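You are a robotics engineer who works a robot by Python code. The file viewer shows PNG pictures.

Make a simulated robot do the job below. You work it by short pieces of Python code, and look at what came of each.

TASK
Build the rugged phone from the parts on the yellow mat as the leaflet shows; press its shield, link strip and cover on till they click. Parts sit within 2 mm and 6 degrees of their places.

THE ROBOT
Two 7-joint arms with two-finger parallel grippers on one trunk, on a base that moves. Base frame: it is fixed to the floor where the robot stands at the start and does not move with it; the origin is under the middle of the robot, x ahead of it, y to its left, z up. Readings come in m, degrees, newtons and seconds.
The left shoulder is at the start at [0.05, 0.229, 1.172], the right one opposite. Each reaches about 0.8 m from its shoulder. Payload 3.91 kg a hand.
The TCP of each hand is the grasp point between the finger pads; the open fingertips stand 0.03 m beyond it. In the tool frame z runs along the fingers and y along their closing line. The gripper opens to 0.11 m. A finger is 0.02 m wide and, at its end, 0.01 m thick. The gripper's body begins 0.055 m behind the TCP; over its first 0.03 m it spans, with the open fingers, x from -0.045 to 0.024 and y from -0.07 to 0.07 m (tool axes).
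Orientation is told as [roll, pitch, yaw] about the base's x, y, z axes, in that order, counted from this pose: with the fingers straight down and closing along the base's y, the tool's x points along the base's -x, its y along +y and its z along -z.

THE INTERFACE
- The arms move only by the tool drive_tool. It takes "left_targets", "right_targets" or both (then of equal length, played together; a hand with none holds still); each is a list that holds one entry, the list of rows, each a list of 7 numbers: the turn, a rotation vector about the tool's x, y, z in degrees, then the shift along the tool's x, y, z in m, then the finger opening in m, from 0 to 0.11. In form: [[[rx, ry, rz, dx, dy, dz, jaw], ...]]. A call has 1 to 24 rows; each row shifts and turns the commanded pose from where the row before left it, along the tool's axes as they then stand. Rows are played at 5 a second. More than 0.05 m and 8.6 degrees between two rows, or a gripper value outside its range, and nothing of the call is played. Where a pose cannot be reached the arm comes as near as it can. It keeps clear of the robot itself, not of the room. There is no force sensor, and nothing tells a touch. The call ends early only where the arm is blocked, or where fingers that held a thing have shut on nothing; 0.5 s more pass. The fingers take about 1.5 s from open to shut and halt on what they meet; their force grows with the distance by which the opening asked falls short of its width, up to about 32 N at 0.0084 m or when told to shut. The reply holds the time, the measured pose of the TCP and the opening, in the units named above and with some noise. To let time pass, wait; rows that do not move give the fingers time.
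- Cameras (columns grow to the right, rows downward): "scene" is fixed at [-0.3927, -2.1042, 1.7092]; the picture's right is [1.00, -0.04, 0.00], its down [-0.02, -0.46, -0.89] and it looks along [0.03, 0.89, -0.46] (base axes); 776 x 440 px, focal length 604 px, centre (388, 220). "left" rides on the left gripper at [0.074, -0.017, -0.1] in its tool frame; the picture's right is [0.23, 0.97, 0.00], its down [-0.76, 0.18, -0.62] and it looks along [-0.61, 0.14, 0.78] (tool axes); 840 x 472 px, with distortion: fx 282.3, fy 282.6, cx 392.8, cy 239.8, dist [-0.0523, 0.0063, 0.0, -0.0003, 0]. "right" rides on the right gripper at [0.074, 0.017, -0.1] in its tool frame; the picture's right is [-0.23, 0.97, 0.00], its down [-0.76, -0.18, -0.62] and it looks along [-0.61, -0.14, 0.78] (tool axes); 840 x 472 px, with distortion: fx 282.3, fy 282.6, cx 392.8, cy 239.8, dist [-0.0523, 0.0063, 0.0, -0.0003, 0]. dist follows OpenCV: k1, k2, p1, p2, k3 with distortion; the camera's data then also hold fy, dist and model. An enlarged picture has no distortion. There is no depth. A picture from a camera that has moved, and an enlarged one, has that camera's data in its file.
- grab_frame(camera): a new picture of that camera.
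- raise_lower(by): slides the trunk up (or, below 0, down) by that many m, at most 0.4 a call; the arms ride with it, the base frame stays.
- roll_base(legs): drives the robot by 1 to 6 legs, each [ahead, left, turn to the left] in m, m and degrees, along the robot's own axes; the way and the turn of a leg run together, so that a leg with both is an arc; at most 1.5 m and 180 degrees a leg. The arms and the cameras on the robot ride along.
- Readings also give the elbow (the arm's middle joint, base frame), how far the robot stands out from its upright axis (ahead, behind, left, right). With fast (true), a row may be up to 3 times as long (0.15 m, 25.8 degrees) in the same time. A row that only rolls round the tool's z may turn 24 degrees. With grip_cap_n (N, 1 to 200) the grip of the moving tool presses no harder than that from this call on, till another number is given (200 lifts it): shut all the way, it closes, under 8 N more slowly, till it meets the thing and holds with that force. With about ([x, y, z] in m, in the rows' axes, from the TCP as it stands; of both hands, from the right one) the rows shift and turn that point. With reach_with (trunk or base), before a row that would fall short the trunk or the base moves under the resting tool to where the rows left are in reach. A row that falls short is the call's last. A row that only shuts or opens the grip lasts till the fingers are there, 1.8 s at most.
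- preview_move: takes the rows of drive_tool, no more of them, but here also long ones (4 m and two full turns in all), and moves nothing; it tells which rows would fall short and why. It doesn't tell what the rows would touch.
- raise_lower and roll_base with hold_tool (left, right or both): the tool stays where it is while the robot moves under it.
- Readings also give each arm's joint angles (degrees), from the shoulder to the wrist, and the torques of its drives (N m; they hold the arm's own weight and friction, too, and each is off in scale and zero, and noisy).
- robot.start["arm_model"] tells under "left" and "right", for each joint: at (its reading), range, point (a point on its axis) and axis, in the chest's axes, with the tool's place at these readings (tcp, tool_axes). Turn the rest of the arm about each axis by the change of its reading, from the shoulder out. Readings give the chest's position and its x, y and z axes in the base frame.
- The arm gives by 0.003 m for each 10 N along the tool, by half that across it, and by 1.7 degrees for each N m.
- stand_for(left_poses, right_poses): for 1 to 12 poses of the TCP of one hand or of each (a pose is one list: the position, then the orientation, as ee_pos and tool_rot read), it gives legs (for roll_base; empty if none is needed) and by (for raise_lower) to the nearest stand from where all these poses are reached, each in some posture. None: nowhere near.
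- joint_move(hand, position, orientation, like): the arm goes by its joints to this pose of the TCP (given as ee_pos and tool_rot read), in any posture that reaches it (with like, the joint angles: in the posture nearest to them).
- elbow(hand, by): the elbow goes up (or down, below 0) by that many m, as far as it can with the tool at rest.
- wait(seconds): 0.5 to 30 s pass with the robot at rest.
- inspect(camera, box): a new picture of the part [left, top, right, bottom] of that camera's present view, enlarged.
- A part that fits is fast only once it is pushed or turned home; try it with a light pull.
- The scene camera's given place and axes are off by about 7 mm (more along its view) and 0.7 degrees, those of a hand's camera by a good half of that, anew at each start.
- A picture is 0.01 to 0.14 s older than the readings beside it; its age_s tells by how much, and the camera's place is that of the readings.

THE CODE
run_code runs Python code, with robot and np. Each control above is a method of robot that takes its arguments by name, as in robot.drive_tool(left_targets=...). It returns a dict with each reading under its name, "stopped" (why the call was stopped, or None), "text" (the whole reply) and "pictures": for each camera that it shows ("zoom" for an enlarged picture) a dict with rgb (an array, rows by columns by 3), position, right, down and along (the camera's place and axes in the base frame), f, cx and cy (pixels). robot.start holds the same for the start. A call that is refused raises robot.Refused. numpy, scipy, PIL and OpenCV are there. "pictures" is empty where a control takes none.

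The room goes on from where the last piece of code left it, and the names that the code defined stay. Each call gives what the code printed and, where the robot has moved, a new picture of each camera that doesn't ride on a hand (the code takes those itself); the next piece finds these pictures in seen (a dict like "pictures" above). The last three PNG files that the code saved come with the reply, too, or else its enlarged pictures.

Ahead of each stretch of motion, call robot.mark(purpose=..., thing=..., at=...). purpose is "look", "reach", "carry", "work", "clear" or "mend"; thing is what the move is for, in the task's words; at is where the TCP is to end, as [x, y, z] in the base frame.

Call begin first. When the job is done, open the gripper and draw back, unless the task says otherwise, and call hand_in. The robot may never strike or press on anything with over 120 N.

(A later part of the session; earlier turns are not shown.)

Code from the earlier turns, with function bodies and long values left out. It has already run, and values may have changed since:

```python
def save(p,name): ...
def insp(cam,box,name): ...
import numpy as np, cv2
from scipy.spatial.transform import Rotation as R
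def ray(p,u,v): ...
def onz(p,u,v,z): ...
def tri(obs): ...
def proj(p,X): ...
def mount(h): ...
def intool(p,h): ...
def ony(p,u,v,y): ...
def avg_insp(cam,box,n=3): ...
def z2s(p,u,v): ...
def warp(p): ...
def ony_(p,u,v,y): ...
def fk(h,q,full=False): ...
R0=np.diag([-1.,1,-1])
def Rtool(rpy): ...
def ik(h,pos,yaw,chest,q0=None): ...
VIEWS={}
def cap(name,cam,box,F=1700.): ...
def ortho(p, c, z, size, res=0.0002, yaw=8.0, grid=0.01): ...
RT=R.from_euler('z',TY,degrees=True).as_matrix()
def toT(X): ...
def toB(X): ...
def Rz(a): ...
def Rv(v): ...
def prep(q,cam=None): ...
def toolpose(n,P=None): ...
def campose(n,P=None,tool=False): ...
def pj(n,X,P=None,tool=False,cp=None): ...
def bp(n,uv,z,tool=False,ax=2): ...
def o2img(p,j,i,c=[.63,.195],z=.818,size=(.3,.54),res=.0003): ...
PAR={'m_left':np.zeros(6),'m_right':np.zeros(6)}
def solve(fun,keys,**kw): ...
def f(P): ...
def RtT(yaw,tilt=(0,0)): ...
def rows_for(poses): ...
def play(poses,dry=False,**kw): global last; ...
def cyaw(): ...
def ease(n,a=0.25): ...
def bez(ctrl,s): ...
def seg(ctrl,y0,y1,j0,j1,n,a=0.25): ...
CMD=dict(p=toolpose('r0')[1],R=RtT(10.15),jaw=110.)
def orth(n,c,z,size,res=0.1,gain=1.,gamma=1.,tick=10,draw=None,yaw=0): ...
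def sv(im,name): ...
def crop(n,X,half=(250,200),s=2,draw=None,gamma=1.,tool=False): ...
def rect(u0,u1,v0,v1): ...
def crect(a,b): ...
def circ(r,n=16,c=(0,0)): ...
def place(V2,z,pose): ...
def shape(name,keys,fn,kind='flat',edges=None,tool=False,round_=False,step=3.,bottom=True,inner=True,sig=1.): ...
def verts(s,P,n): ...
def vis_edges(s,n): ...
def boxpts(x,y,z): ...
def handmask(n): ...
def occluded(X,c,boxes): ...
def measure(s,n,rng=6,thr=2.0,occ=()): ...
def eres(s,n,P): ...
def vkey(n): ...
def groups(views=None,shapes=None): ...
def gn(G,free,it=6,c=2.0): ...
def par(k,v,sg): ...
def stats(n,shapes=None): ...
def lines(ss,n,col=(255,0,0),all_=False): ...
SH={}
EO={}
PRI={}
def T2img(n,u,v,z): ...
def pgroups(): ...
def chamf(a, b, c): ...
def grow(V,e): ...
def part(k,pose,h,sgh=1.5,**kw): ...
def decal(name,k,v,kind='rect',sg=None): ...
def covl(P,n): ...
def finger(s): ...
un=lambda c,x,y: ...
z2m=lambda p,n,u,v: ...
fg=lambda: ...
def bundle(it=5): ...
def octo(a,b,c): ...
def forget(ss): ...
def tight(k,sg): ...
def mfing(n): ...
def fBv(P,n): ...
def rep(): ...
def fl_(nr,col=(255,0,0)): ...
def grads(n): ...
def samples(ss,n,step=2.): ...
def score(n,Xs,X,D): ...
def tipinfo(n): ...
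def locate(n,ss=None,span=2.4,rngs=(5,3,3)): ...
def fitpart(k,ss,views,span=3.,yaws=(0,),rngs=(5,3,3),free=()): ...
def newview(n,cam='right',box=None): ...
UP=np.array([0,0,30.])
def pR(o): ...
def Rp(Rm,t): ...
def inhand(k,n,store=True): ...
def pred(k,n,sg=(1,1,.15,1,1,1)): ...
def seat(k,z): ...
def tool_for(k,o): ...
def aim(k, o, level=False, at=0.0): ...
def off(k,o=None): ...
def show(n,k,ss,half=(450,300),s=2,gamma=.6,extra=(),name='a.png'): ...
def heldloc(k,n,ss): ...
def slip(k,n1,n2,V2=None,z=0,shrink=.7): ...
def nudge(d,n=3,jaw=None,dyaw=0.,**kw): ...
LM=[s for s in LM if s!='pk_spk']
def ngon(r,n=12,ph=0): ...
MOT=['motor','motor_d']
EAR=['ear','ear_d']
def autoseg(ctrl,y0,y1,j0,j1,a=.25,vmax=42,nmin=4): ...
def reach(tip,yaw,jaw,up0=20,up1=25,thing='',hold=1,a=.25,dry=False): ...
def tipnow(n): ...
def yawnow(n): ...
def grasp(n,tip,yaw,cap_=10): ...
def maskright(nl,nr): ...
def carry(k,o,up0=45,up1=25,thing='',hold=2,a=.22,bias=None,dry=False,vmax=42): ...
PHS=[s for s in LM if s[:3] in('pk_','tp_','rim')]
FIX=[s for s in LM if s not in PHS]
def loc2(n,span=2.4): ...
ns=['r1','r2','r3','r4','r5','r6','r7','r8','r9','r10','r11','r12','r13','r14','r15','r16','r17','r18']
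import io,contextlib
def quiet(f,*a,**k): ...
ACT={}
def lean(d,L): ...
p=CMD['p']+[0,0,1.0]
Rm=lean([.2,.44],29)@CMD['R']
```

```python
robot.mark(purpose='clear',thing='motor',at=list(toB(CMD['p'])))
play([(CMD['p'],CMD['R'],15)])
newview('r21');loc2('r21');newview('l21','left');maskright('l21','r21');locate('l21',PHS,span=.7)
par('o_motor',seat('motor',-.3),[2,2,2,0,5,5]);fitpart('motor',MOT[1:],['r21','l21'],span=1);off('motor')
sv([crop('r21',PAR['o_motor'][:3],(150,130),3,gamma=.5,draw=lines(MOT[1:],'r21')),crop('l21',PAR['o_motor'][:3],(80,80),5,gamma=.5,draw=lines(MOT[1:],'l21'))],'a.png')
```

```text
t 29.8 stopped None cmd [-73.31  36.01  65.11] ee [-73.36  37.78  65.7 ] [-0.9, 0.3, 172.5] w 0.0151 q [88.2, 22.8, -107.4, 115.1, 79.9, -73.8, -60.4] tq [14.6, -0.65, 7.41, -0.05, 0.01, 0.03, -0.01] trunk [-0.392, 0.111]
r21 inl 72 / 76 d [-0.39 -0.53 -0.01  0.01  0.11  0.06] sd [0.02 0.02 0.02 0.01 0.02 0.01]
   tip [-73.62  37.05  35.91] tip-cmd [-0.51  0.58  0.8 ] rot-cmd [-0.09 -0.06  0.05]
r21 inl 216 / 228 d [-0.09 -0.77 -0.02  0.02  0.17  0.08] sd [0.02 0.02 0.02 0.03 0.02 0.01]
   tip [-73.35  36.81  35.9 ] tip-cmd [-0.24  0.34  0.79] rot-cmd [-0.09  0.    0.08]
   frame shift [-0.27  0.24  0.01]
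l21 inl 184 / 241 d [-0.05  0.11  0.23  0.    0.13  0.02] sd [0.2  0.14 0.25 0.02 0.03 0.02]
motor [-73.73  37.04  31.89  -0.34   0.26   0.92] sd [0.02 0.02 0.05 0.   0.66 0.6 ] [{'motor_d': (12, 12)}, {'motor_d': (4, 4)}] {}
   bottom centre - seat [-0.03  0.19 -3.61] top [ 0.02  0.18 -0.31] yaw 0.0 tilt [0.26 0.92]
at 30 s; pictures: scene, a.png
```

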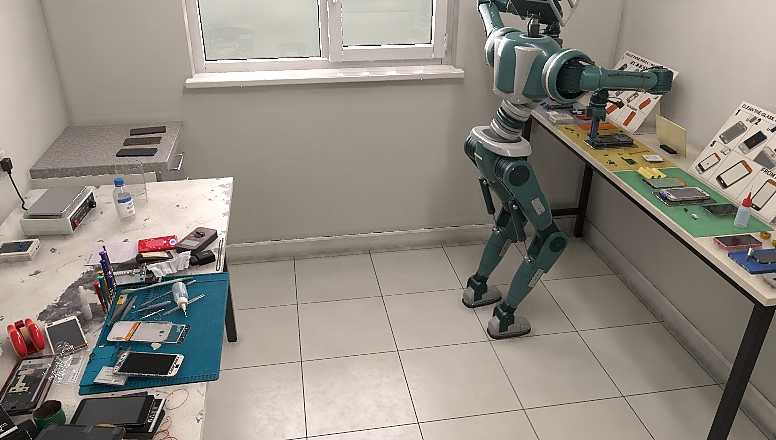

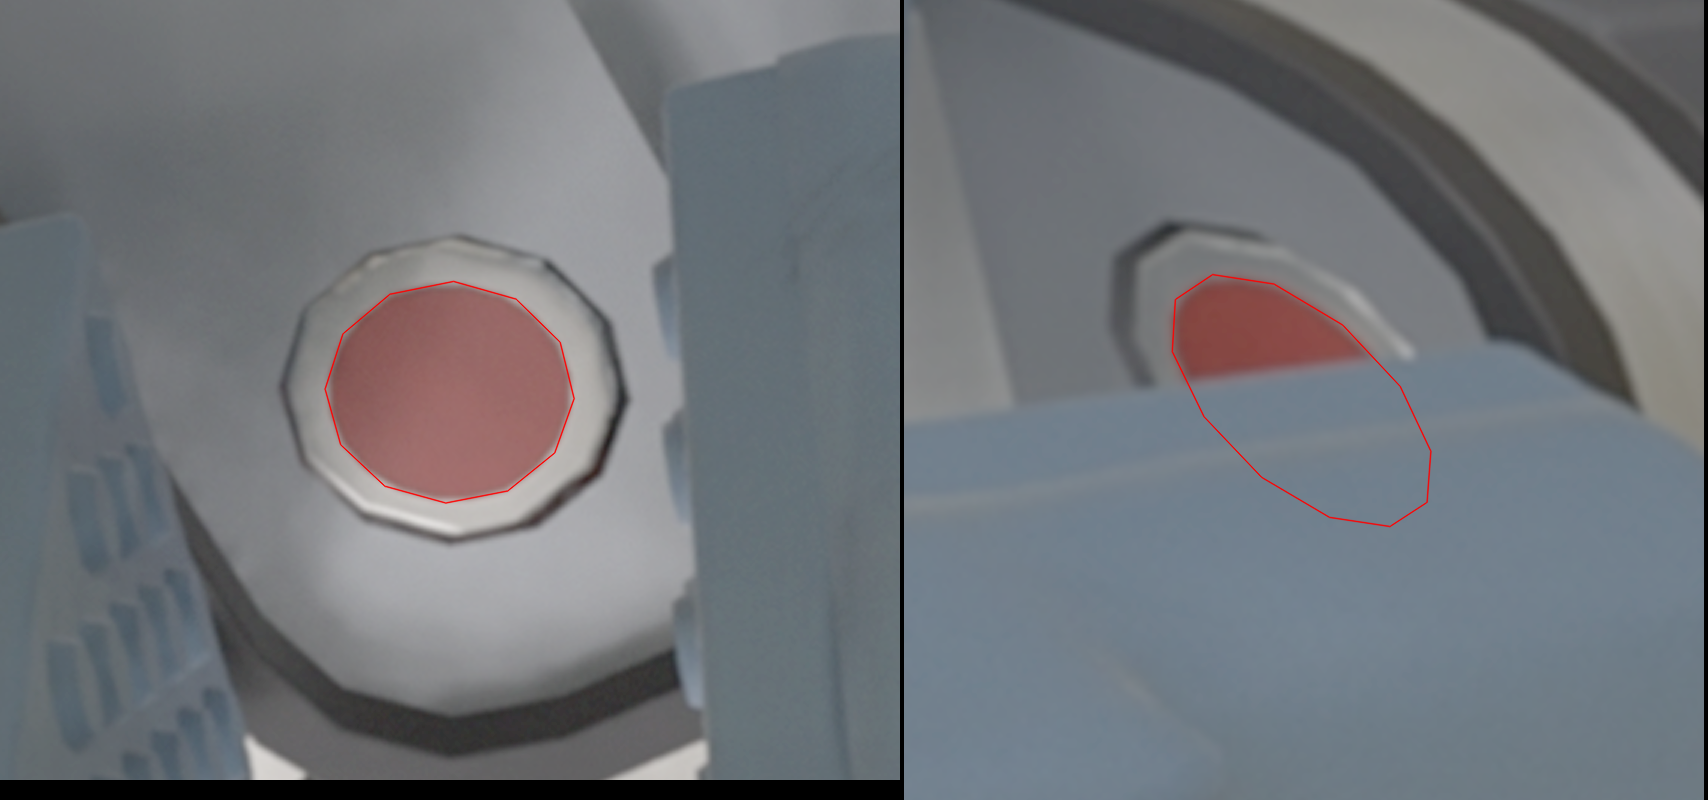

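```python
forget(MOT)
def filled(k):
    global LM,PHS
    shape('tp_'+k,['ph','clr','pk_'+k],lambda P,n:(SH['pk_'+k]['fn'](P,n)[0],None),sig=1.5,round_=k=='motor');SH['tp_'+k]['static']=True
    LM=[('tp_'+k if s=='pk_'+k else s) for s in LM];PHS=[('tp_'+k if s=='pk_'+k else s) for s in PHS]
filled('motor')
# the frame moves a little in its jig: freeze the calibration and track the frame per view
for k in list(EO): EO.pop(k)
def fitph(n):
    PRI['ph']=(PAR['ph'].copy(),np.array([.3,.3,1e-4,.1]))
    for rng in(6,3):
        for s in PHS: measure(s,n,rng)
        for s in FIX: measure(s,n,3)
        gn(groups([n],LM),['ph','v_'+n],c=max(2,rng/1.5))
    print('   ph',PAR['ph'])
quiet(locate,'r21',FIX,span=0);fitph('r21');locate('l21',FIX,span=.5);fitph('l21');fitph('r21')
C0=np.array([-.2,1.0,.9])
def snap(tcp): return toT((np.round(toB(tcp)*1000)-C0)/1000)
def updc0(n):
    global C0
    a=toB(toolpose(n)[1])*1000;d=np.round(a)-toB(VIEWS[n]['cmd']['p'])*1000;C0=np.clip(C0,d-.3,d+.3);print('   base',a,'C0',C0)
def reach(tip,yaw,jaw,up0=20,up1=25,thing='',hold=2,a=.25,dry=False):
    tg=snap(np.array(tip)+UP);p0=CMD['p'].copy()
    if not dry: robot.mark(purpose='reach',thing=thing,at=list(toB(tg)))
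    ps=autoseg([p0,p0+[0,0,up0],tg+[0,0,up1],tg+[0,0,up1*.5],tg],cyaw(),yaw,CMD['jaw'],jaw,a)
    return play((ps+ps[-1:]*hold)[:24],dry=dry)
def istep(d): return np.round(RT@np.array(d,float))@RT
def grasp(n,tip,yaw,cap_=10,jaw=0):
    d0=np.array(tip)-tipnow(n);d=istep(d0*.9);dy=(yaw-yawnow(n)+180)%360-180;print('want',d0,'step',d,dy);assert abs(dy)<8 and np.linalg.norm(d)<8
    if abs(dy)<.35: dy=0
    p=CMD['p']+d;Rm=Rz(dy)@CMD['R']
    return play(([(p,Rm,CMD['jaw'])]*2 if dy or d.any() else [])+[(p,Rm,jaw)],grip_cap_n=cap_)
def look(n,extra=(),left=True,span=2.4):
    newview(n);locate(n,LM+list(extra),span=span);updc0(n)
    if left: l='l'+n[1:];newview(l,'left');PAR['v_'+l]=PAR['v_l3'].copy();PRI['v_'+l]=(PAR['v_l3'].copy(),np.array([.1,.1,.1,.02,.02,.02]));maskright(l,n);locate(l,span=0,rngs=(3,3))
o=PAR['o_ear'].copy()
reach([o[0],o[1],18],o[3]+90,16,up0=30,up1=25,thing='earpiece')
look('r22',left=False);par('o_ear',o,[2,2,.05,2,0,0]);fitpart('ear',EAR,['r22'],span=1);print(o)
show('r22','ear',EAR,half=(300,200),s=2)
```

```text
ph [-6.2   8.65 32.2  -0.36]
l21 inl 142 / 142 d [-0.55  0.2  -0.11 -0.01  0.08  0.04] sd [0.07 0.08 0.15 0.02 0.01 0.01]
   ph [-6.2   8.68 32.2  -0.35]
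   ph [-6.2   8.65 32.2  -0.36]
t 32.7 stopped None cmd [-100.04  113.02   47.1 ] ee [-101.03  113.16   46.8 ] [0.0, -0.1, 97.8] w 0.0151 q [80.1, 8.3, -102.8, 103.8, 76.9, -78.6, 18.4] tq [14.83, -1.18, 7.72, 0.35, 0.06, 0.0, -0.05] trunk [-0.392, 0.111]
r22 inl 105 / 105 d [ 0.11 -0.32  0.18  0.03  0.02  0.11] sd [0.01 0.01 0.04 0.02 0.02 0.01]
   tip [-100.33  112.96   17.43] tip-cmd [-0.28 -0.06  0.33] rot-cmd [0.21 0.09 0.09]
   base [514.99 292.8  862.43] C0 [-0.2  0.3  0.2]
ear [-100.35  114.08   19.67   -0.29    0.      0.  ] sd [0.01 0.04 0.05 0.19 0.   0.  ] [{'ear': (13, 17), 'ear_d': (1, 2)}] {}
[-100.33  114.03   19.67   -0.35    0.      0.  ]
at 33 s; pictures: scene, a.png
```

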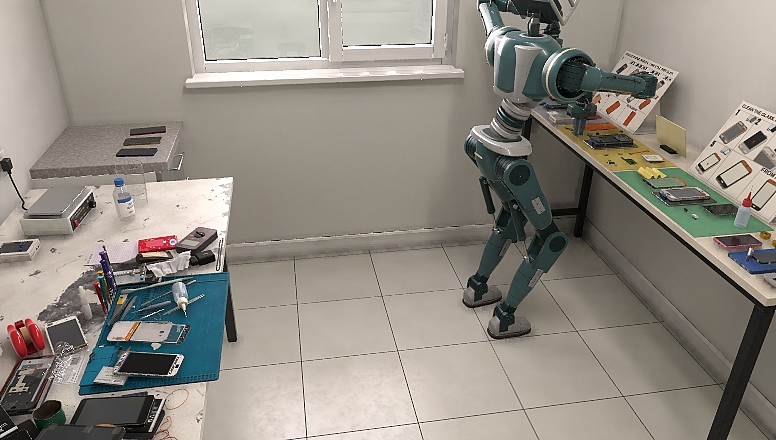

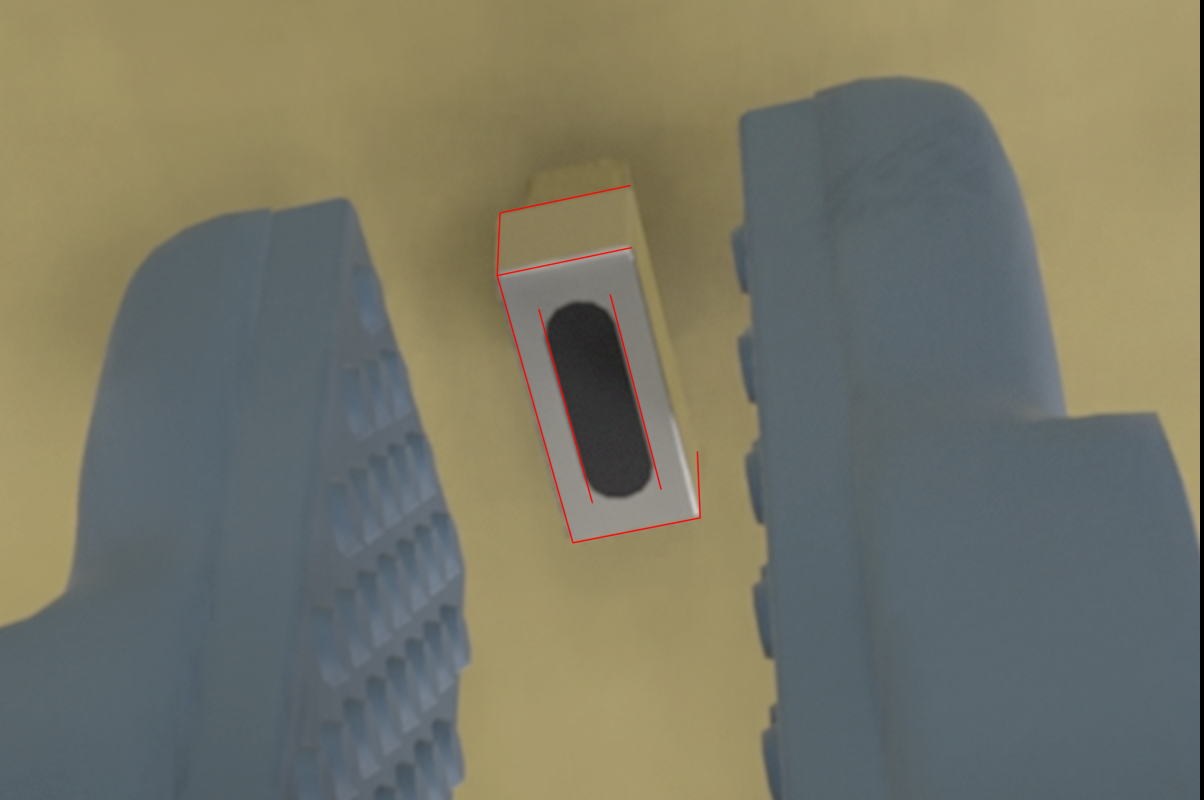

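```python
def stadium(a,b,n=4):
    r=a/2;h=b/2-r;t=np.linspace(0,np.pi,n+1)
    return np.vstack([np.c_[r*np.cos(t),h+r*np.sin(t)],np.c_[-r*np.cos(t),-h-r*np.sin(t)]])
PAR['o_ear']=o.copy();par('ear_d',[0,0,.1,3.1,10.2],[.01,.01,.1,.3,.5])
shape('ear_d',['ear_d','o_ear'],lambda P,n:(place(stadium(*P['ear_d'][3:]),P['ear_d'][2],P['o_ear']),None),step=1.5)
SH['ear']['step']=1.5;SH['ear']['sig']=2
fitpart('ear',EAR,['r22','r1','r3','r10','l3'],span=0,free=['ear_d']);o=PAR['o_ear'].copy()
play([(CMD['p'],CMD['R'],0)],grip_cap_n=10)
look('r23');par('o_ear',o,[2,2,.3,1,1,1]);fitpart('ear',EAR,['r23','l23'],span=.6);inhand('ear','r23')
def show2(k,ss,n,half=(200,150),s=2.5,hl=(90,75),sl=5,extra=()):
    l='l'+n[1:];sv([crop(n,PAR['o_'+k][:3],half,s,gamma=.55,draw=lines(ss,n)+lines(extra,n,(0,255,0))),crop(l,PAR['o_'+k][:3],hl,sl,gamma=.55,draw=lines(ss,l))],'a.png')
show2('ear',EAR,'r23')
```

```text
ear [-100.31  114.03   19.68   -0.28    0.      0.  ] sd [0.01 0.01 0.01 0.09 0.   0.  ] [{'ear': (18, 18), 'ear_d': (13, 14)}, {'ear': (34, 34), 'ear_d': (14, 14)}, {'ear': (32, 34), 'ear_d': (12, 14)}, {'ear': (28, 30), 'ear_d': (14, 14)}, {'ear': (34, 34), 'ear_d': (14, 14)}] {'ear_d': array([ 0.  ,  0.  ,  0.11,  3.14, 10.26])}
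t 33.7 stopped None cmd [-100.04  113.02   47.1 ] ee [-100.94  113.15   46.8 ] [0.0, -0.1, 97.8] w 0.0055 q [80.2, 8.3, -102.8, 103.8, 76.9, -78.6, 18.4] tq [14.65, -1.62, 7.85, 0.27, 0.05, 0.01, -0.01] trunk [-0.392, 0.111]
r23 inl 104 / 105 d [ 0.08 -0.31  0.19  0.03  0.02  0.11] sd [0.01 0.01 0.04 0.02 0.02 0.01]
   tip [-100.31  112.93   17.46] tip-cmd [-0.27 -0.1   0.36] rot-cmd [0.22 0.08 0.09]
   base [515.01 292.76 862.46] C0 [-0.2  0.3  0.2]
l23 inl 191 / 509 d [-0.57  0.16 -0.06  0.    0.08  0.04] sd [0.05 0.05 0.08 0.01 0.01 0.01]
ear [-100.37  114.03   20.13   -0.04    0.27   -0.16] sd [0.02 0.04 0.05 0.36 0.57 0.97] [{'ear': (1, 2), 'ear_d': (7, 7)}, {'ear': (1, 1), 'ear_d': (2, 2)}] {}
   in hand [ -1.11   0.07  -2.67 -89.79  -0.24  -0.05]
at 34 s; pictures: scene, a.png
```

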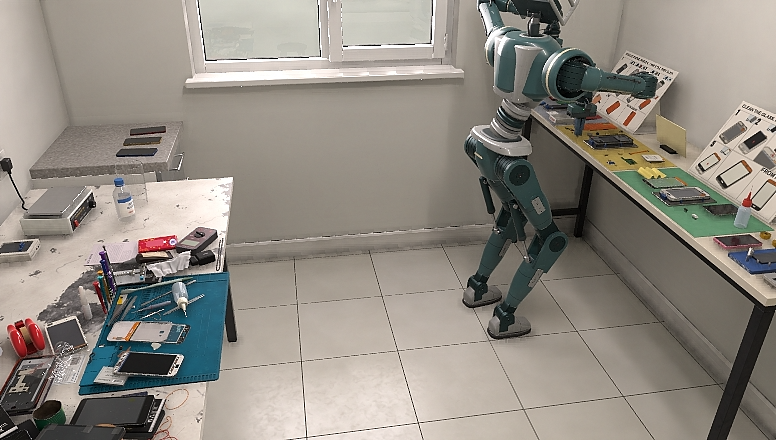

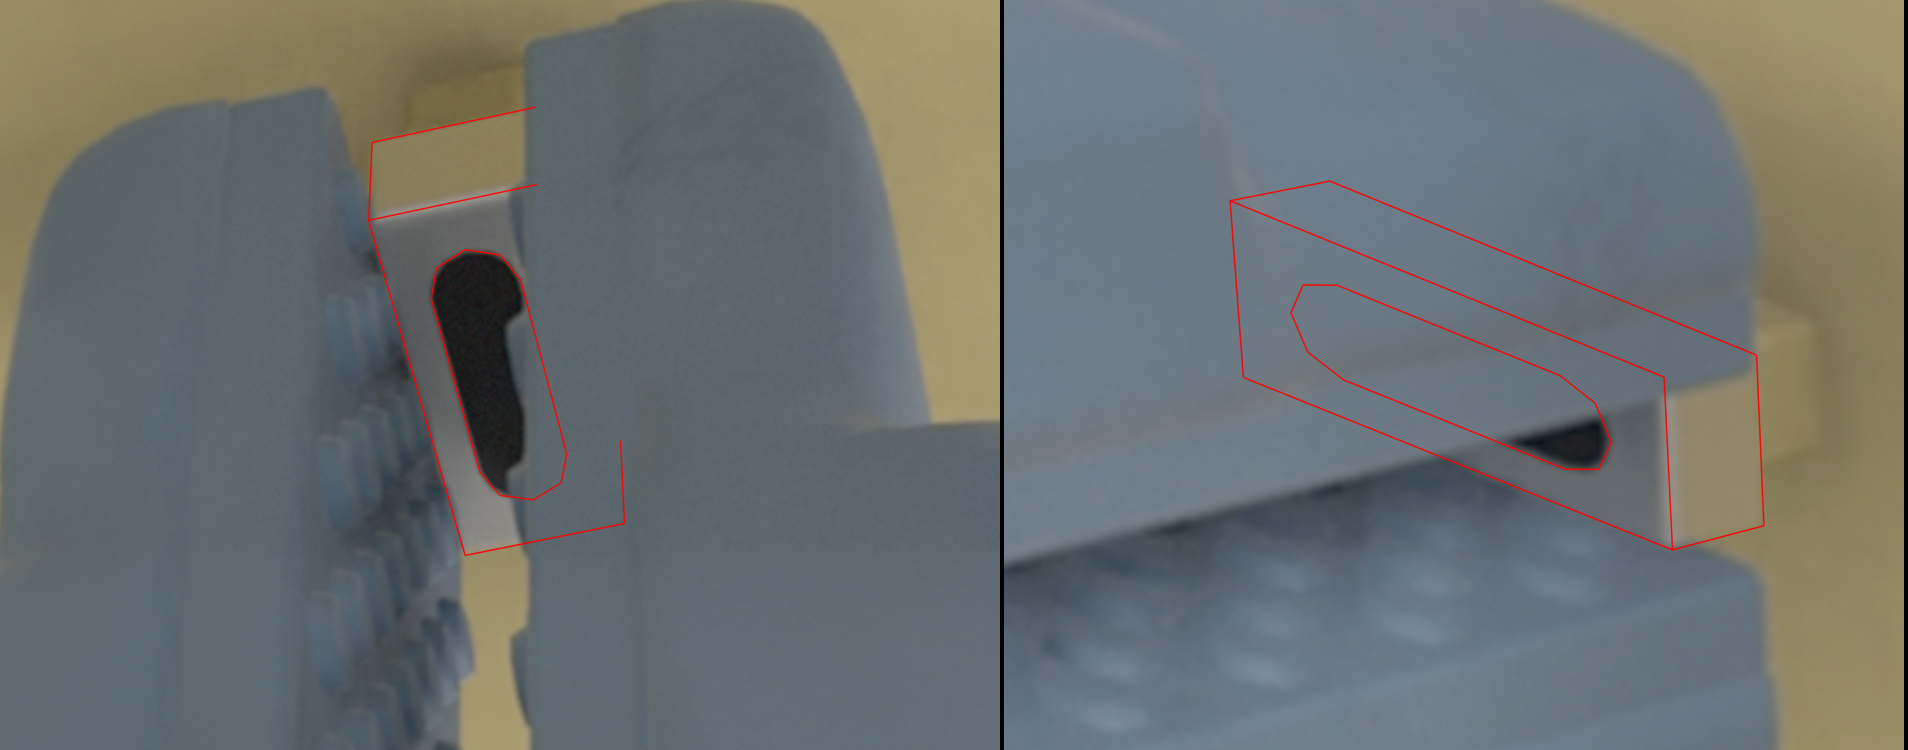

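```python
Rt,t=toolpose('r23');PAR['o_ear'][3]=yawnow('r23')-90;PAR['o_ear'][4:]=[.15,.05];inhand('ear','r23');forget(EAR)
def carry(k,o,up0=45,up1=25,thing='',hold=4,a=.22,dry=False,vmax=42):
    tg,y=tool_for(k,o);tg=snap(tg);p0=CMD['p'].copy()
    if not dry: robot.mark(purpose='carry',thing=thing,at=list(toB(tg)))
    ps=autoseg([p0,p0+[0,0,up0*.6],p0+[0,0,up0],tg+[0,0,up1],tg+[0,0,up1*.4],tg],cyaw(),y,CMD['jaw'],CMD['jaw'],a,vmax=vmax)
    return play((ps+ps[-1:]*hold)[:24],dry=dry)
def hlook(n,k,ss,prev=None,shrink=.4):
    newview(n);quiet(locate,n,LM);pred(k,n);VIEWS[n]['occ']=[pj(n,verts(s,PAR,n)) for s in ss];fitph(n);locate(n,LM,span=0,rngs=(3,));updc0(n)
    if prev: slip(k,prev,n,shrink=shrink)
    pred(k,n)
    if 'pk_'+k in PAR: off(k)
C0=np.array([-.5,.4,.4])
carry('ear',seat('ear',2.67+4.0),up0=50,up1=22,thing='earpiece')
hlook('r24','ear',EAR,'r23');show('r24','ear',EAR,half=(250,170),s=3,extra=['pk_ear'])
```

```text
in hand [ -1.11   0.07  -2.67 -90.    -0.03   0.07]
t 37.0 stopped None cmd [66.91 -1.73 65.6 ] ee [65.47 -0.52 66.6 ] [0.0, -0.1, 97.8] w 0.0055 q [84.3, 27.9, -100.4, 90.9, 84.7, -76.9, -15.6] tq [17.55, -1.09, 8.06, -0.29, 0.03, -0.01, -0.01] trunk [-0.392, 0.111]
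   ph [-6.22  8.63 32.2  -0.36]
r24 inl 325 / 347 d [ 0.59 -1.02 -0.67  0.07  0.09  0.03] sd [0.01 0.01 0.02 0.01 0.01 0.  ]
   tip [66.63 -1.3  36.02] tip-cmd [-0.28  0.42  0.42] rot-cmd [0.19 0.04 0.12]
   base [696.2  202.89 881.02] C0 [-0.5  0.4  0.4]
   slip (part axes) [0.01 0.  ] rot -0.03 cc 0.99
   bottom centre - seat [-0.19 -0.39  0.95] top [-0.19 -0.4   6.49] yaw 0.12 tilt [0.12 0.01]
at 37 s; pictures: scene, a.png
```

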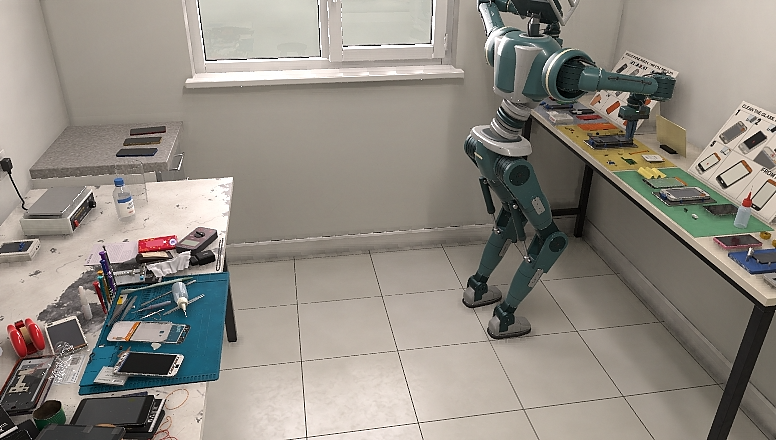

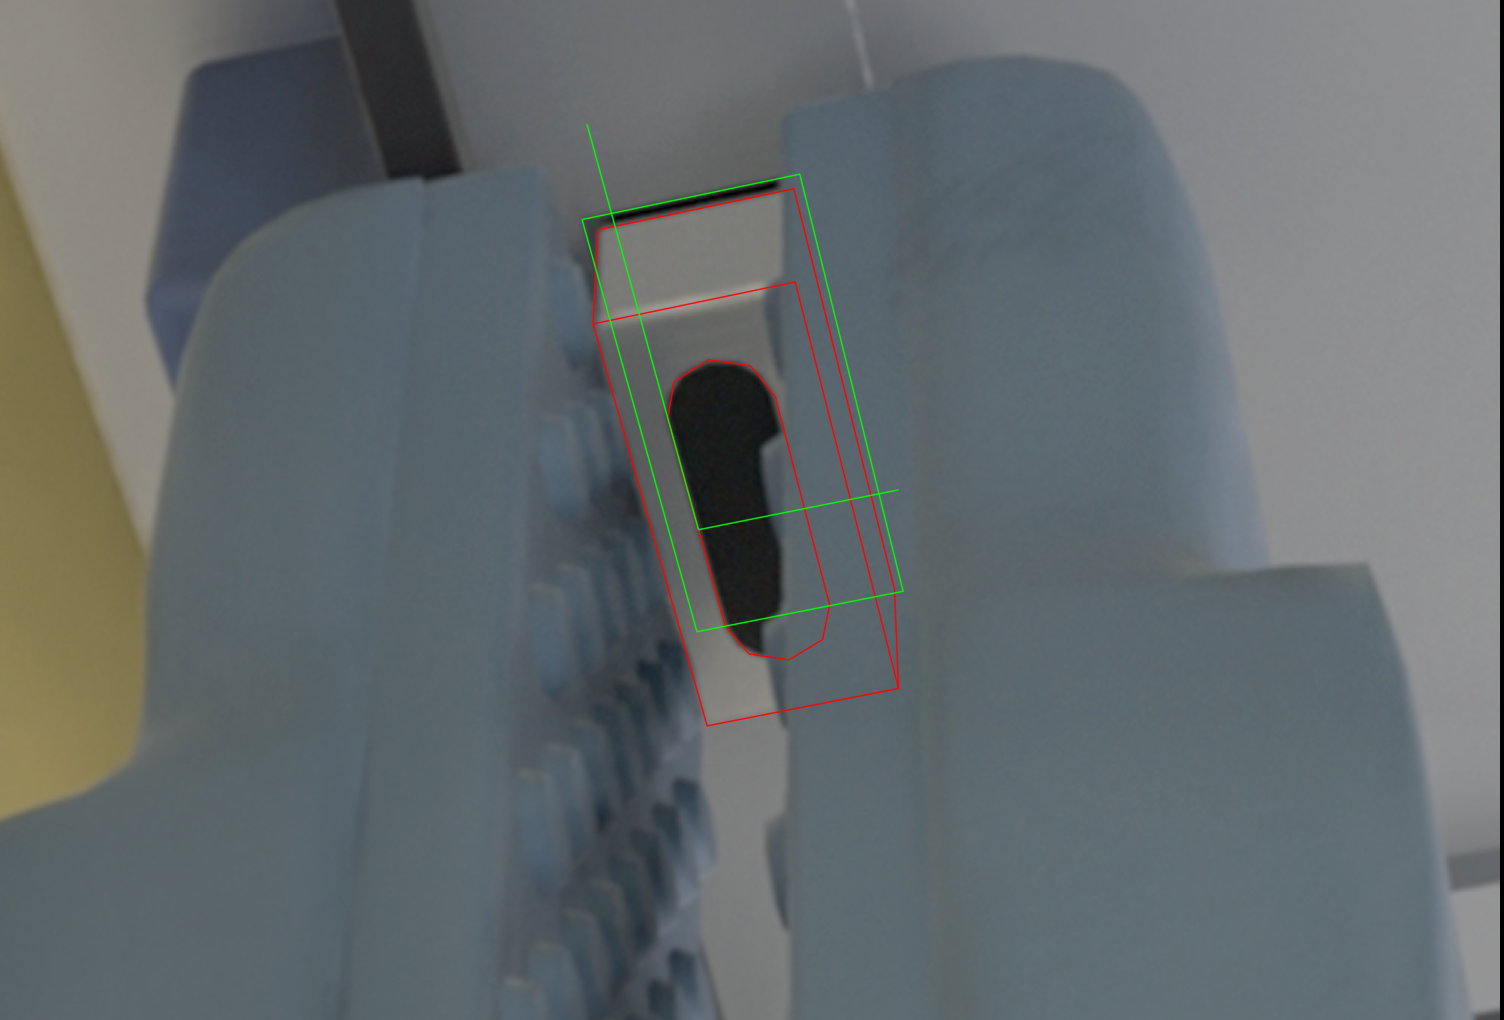

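```python
def fine(d,dz,L=33,dyaw=0.,hold=3,pre=2,steps=True):
    d=np.array([d[0],d[1],0.]);st=istep(d*.85) if steps else np.zeros(3);rest=d-st;print('step',st,'lean',rest)
    p=CMD['p']+st;Rm=lean(rest,L)@Rz(dyaw)@CMD['R'];j=CMD['jaw'];n=int(round(abs(dz)))
    ps=[(p,Rm,j)]*pre+[(p+[0,0,np.sign(dz)*(i+1)],Rm,j) for i in range(n)]
    return play(ps+ps[-1:]*hold)
fine([.19,.39],-1,hold=2)
hlook('r25','ear',EAR,'r24');show('r25','ear',[],half=(250,170),s=3)
```

```text
step [0. 0. 0.] lean [0.19 0.39 0.  ]
t 38.1 stopped None cmd [66.91 -1.73 64.6 ] ee [67.35 -0.78 64.3 ] [0.0, -0.7, 97.9] w 0.0055 q [84.1, 28.1, -100.3, 91.0, 84.5, -76.4, -15.6] tq [17.29, -0.55, 8.03, -0.29, 0.03, 0.03, 0.0] trunk [-0.392, 0.111]
   ph [-6.21  8.62 32.2  -0.35]
r25 inl 322 / 343 d [-0.13  0.02  0.05 -0.05 -0.03  0.03] sd [0.01 0.01 0.02 0.01 0.01 0.  ]
   tip [66.74 -0.34 34.98] tip-cmd [-0.34  1.03  0.37] rot-cmd [0.   0.29 0.14]
   base [696.17 203.59 879.97] C0 [-0.5  1.1  0.4]
   slip (part axes) [ 0. -0.] rot 0.05 cc 1.0
   bottom centre - seat [-0.08  0.6  -0.08] top [-0.08  0.54  5.46] yaw 0.13 tilt [ 0.61 -0.07]
at 38 s; pictures: scene, a.png
```

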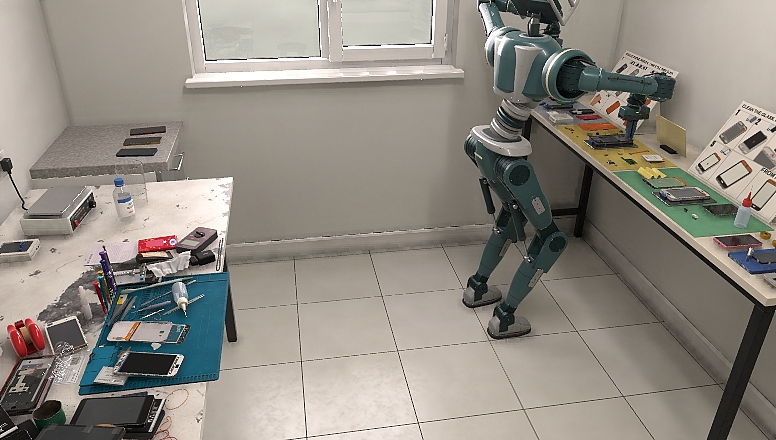

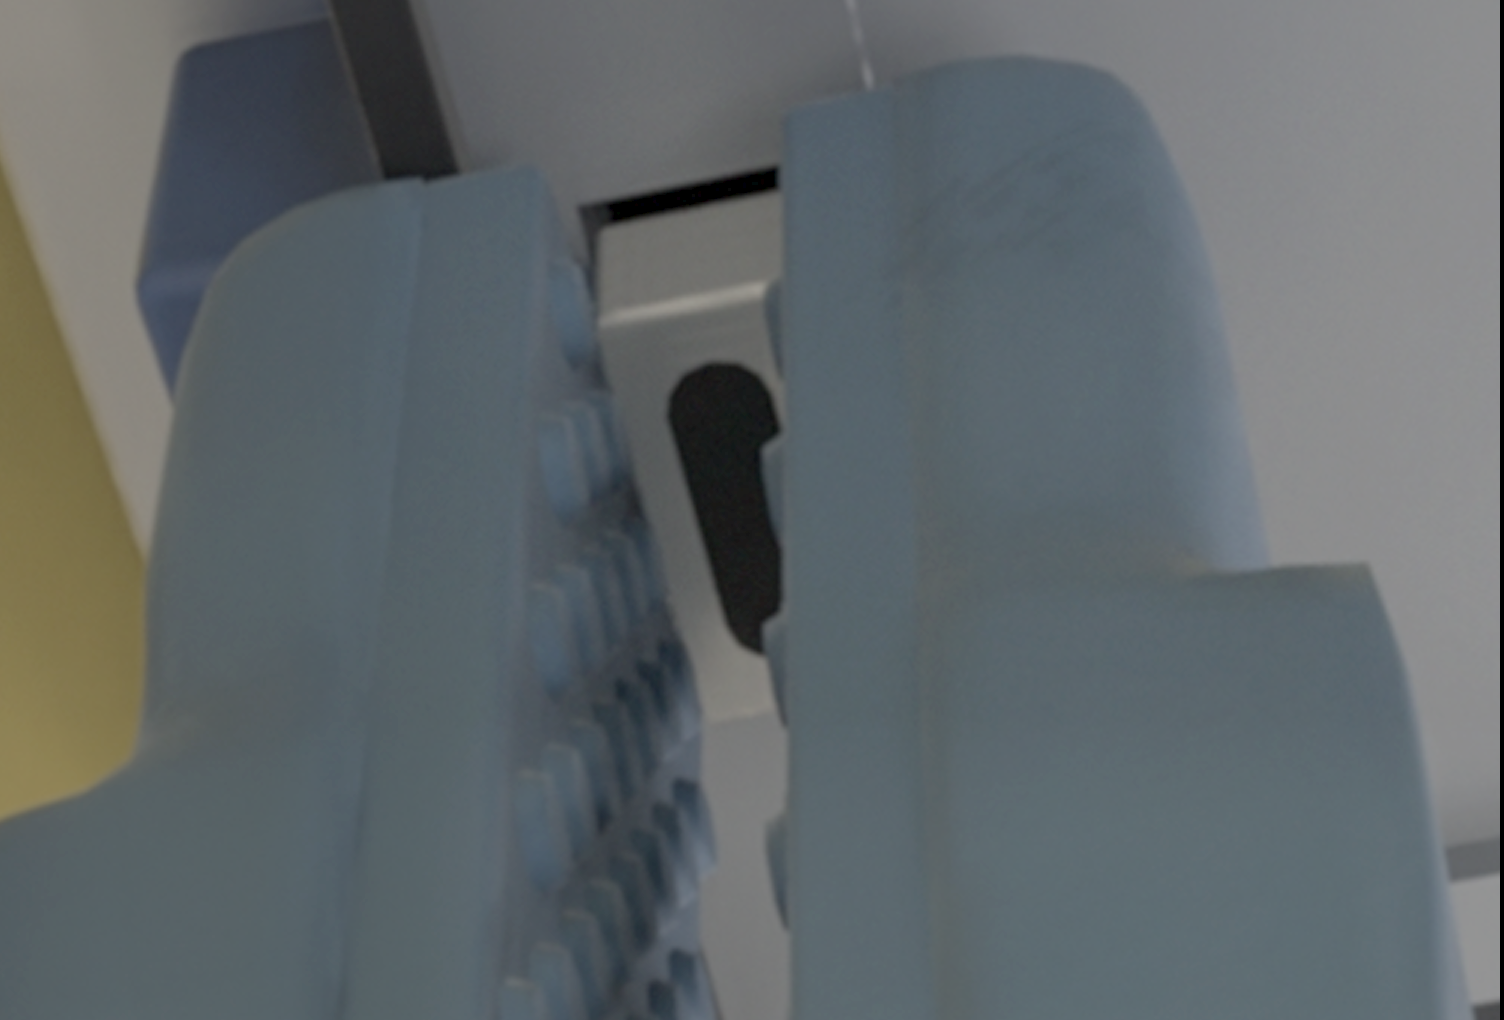

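```python
p=CMD['p']+istep([0,-1,0]);play([(p,CMD['R'],0)]*3)
hlook('r26','ear',EAR,'r24');show('r26','ear',[],half=(200,130),s=3)
```

```text
t 38.8 stopped None cmd [66.77 -2.72 64.6 ] ee [65.88 -1.18 64.1 ] [-0.1, -0.7, 97.9] w 0.0055 q [84.1, 28.4, -100.3, 91.2, 84.5, -76.4, -15.6] tq [17.24, -0.51, 7.93, -0.34, 0.06, -0.03, -0.01] trunk [-0.392, 0.111]
   ph [-6.21  8.62 32.2  -0.35]
r26 inl 325 / 345 d [-0.43 -0.95  0.32  0.08  0.01  0.05] sd [0.01 0.01 0.02 0.01 0.01 0.  ]
   tip [66.4  -1.81 34.98] tip-cmd [-0.54  0.55  0.37] rot-cmd [0.01 0.28 0.13]
   base [696.03 202.09 879.97] C0 [-0.5  0.7  0.4]
   slip (part axes) [ 0. -0.] rot 0.03 cc 1.0
   bottom centre - seat [-0.41 -0.88 -0.08] top [-0.42 -0.94  5.46] yaw 0.13 tilt [ 0.62 -0.09]
at 39 s; pictures: scene, a.png
```

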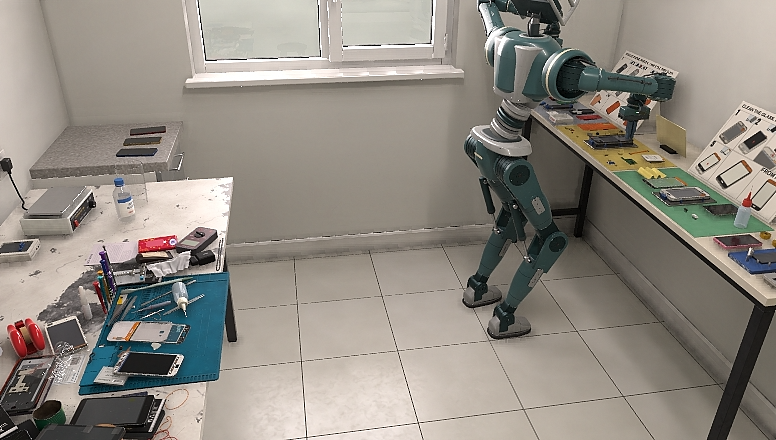

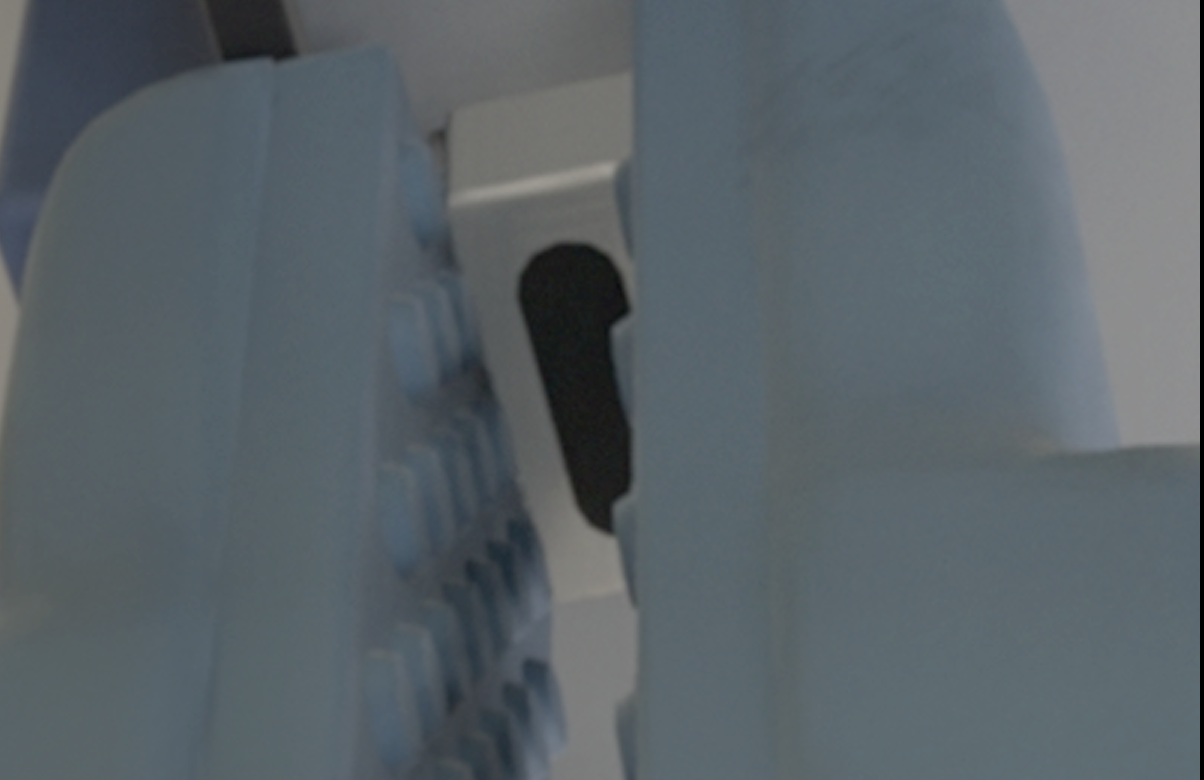

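```python
p=CMD['p']+istep([0,1,0]);play([(p,lean([.24,-.03],33)@CMD['R'],0)]*6)
hlook('r27','ear',EAR,'r24');show('r27','ear',[],half=(200,130),s=3)
```

```text
t 40.1 stopped None cmd [66.91 -1.73 64.6 ] ee [66.94 -0.82 64.1 ] [-0.5, -0.6, 97.8] w 0.0055 q [84.1, 28.2, -100.4, 91.3, 84.0, -76.3, -15.3] tq [17.1, -0.32, 8.0, -0.28, 0.04, 0.0, -0.01] trunk [-0.392, 0.111]
   ph [-6.22  8.63 32.2  -0.38]
r27 inl 321 / 341 d [ 0.14 -0.36  1.13  0.04  0.04 -0.04] sd [0.01 0.01 0.02 0.01 0.01 0.  ]
   tip [67.51 -1.   34.97] tip-cmd [0.21 0.4  0.37] rot-cmd [-0.04  0.21  0.13]
   base [696.76 203.06 879.97] C0 [0.2 0.7 0.4]
   slip (part axes) [ 0. -0.] rot 0.01 cc 1.0
   bottom centre - seat [ 0.73 -0.04 -0.09] top [ 0.67 -0.09  5.46] yaw 0.15 tilt [ 0.52 -0.57]
at 40 s; pictures: scene, a.png
```

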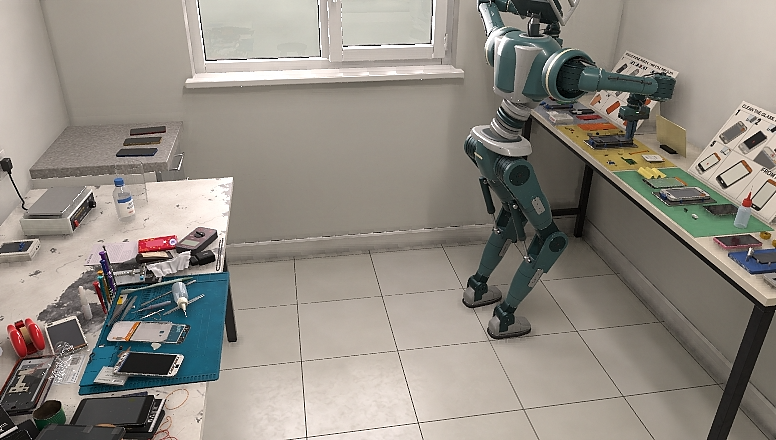

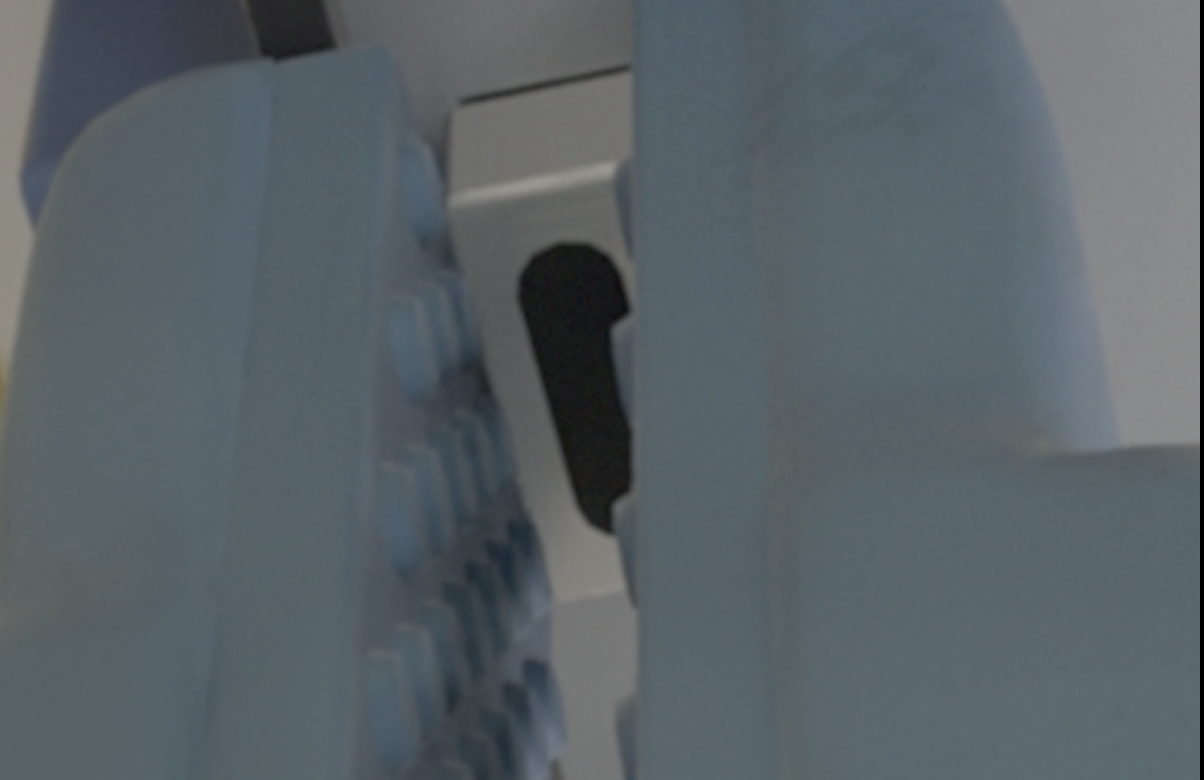

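```python
nudge([0,0,0],2)
hlook('r28','ear',EAR,'r24');show('r28','ear',[],half=(200,130),s=2)
```

```text
t 40.6 stopped None cmd [66.91 -1.73 64.6 ] ee [66.94 -0.82 64.1 ] [-0.5, -0.6, 97.8] w 0.0055 q [84.1, 28.2, -100.4, 91.3, 84.0, -76.3, -15.3] tq [17.22, -0.51, 8.0, -0.32, 0.04, 0.0, 0.0] trunk [-0.392, 0.111]
   ph [-6.21  8.63 32.2  -0.38]
r28 inl 323 / 341 d [ 0.11 -0.4   1.12  0.04  0.04 -0.04] sd [0.01 0.01 0.02 0.01 0.01 0.  ]
   tip [67.54 -1.05 34.97] tip-cmd [0.24 0.35 0.36] rot-cmd [-0.04  0.21  0.12]
   base [696.79 203.02 879.96] C0 [0.2 0.7 0.4]
   slip (part axes) [ 0. -0.] rot 0.04 cc 1.0
   bottom centre - seat [ 0.75 -0.09 -0.09] top [ 0.69 -0.14  5.45] yaw 0.14 tilt [ 0.52 -0.57]
at 41 s; pictures: scene, a.png
```

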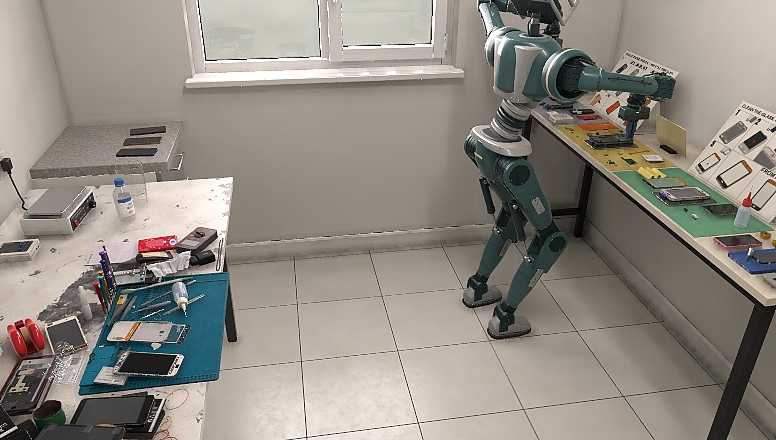

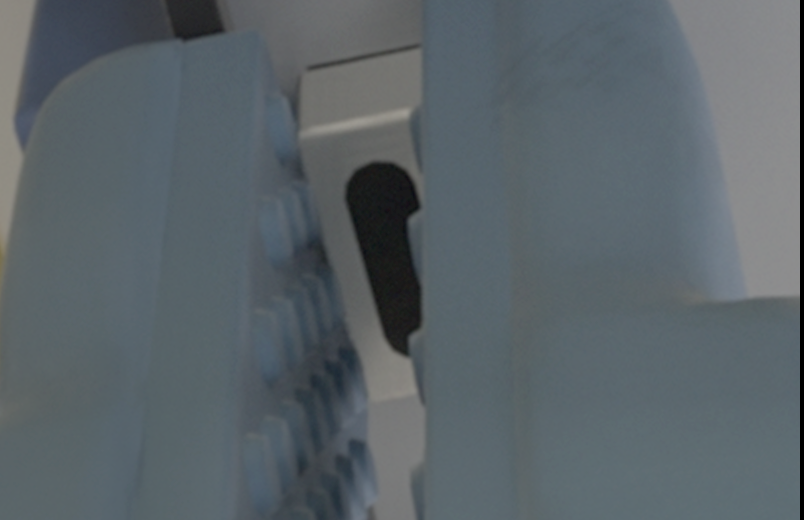

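```python
def twitch(hold=3):
    R_=CMD['R'];p=CMD['p'];j=CMD['jaw'];return play([(p,Rz(1.)@R_,j)]+[(p,R_,j)]*hold)
twitch()
hlook('r29','ear',EAR,'r24');show('r29','ear',[],half=(200,130),s=2)
```

```text
t 41.5 stopped None cmd [66.91 -1.73 64.6 ] ee [66.94 -0.82 64.1 ] [-0.5, -0.5, 97.7] w 0.0055 q [84.1, 28.2, -100.4, 91.3, 84.0, -76.3, -15.1] tq [16.9, -0.56, 8.02, -0.25, 0.03, 0.01, 0.0] trunk [-0.392, 0.111]
   ph [-6.2   8.64 32.2  -0.39]
r29 inl 322 / 342 d [ 0.38 -0.43  0.47  0.01  0.02  0.08] sd [0.01 0.01 0.02 0.01 0.01 0.  ]
   tip [67.57 -1.04 34.98] tip-cmd [0.27 0.36 0.38] rot-cmd [-0.04  0.2  -0.1 ]
   base [696.82 203.03 879.98] C0 [0.2 0.7 0.4]
   slip (part axes) [-0. -0.] rot 0.05 cc 1.0
   bottom centre - seat [ 0.78 -0.09 -0.08] top [ 0.72 -0.14  5.47] yaw -0.07 tilt [ 0.52 -0.58]
at 42 s; pictures: scene, a.png
```

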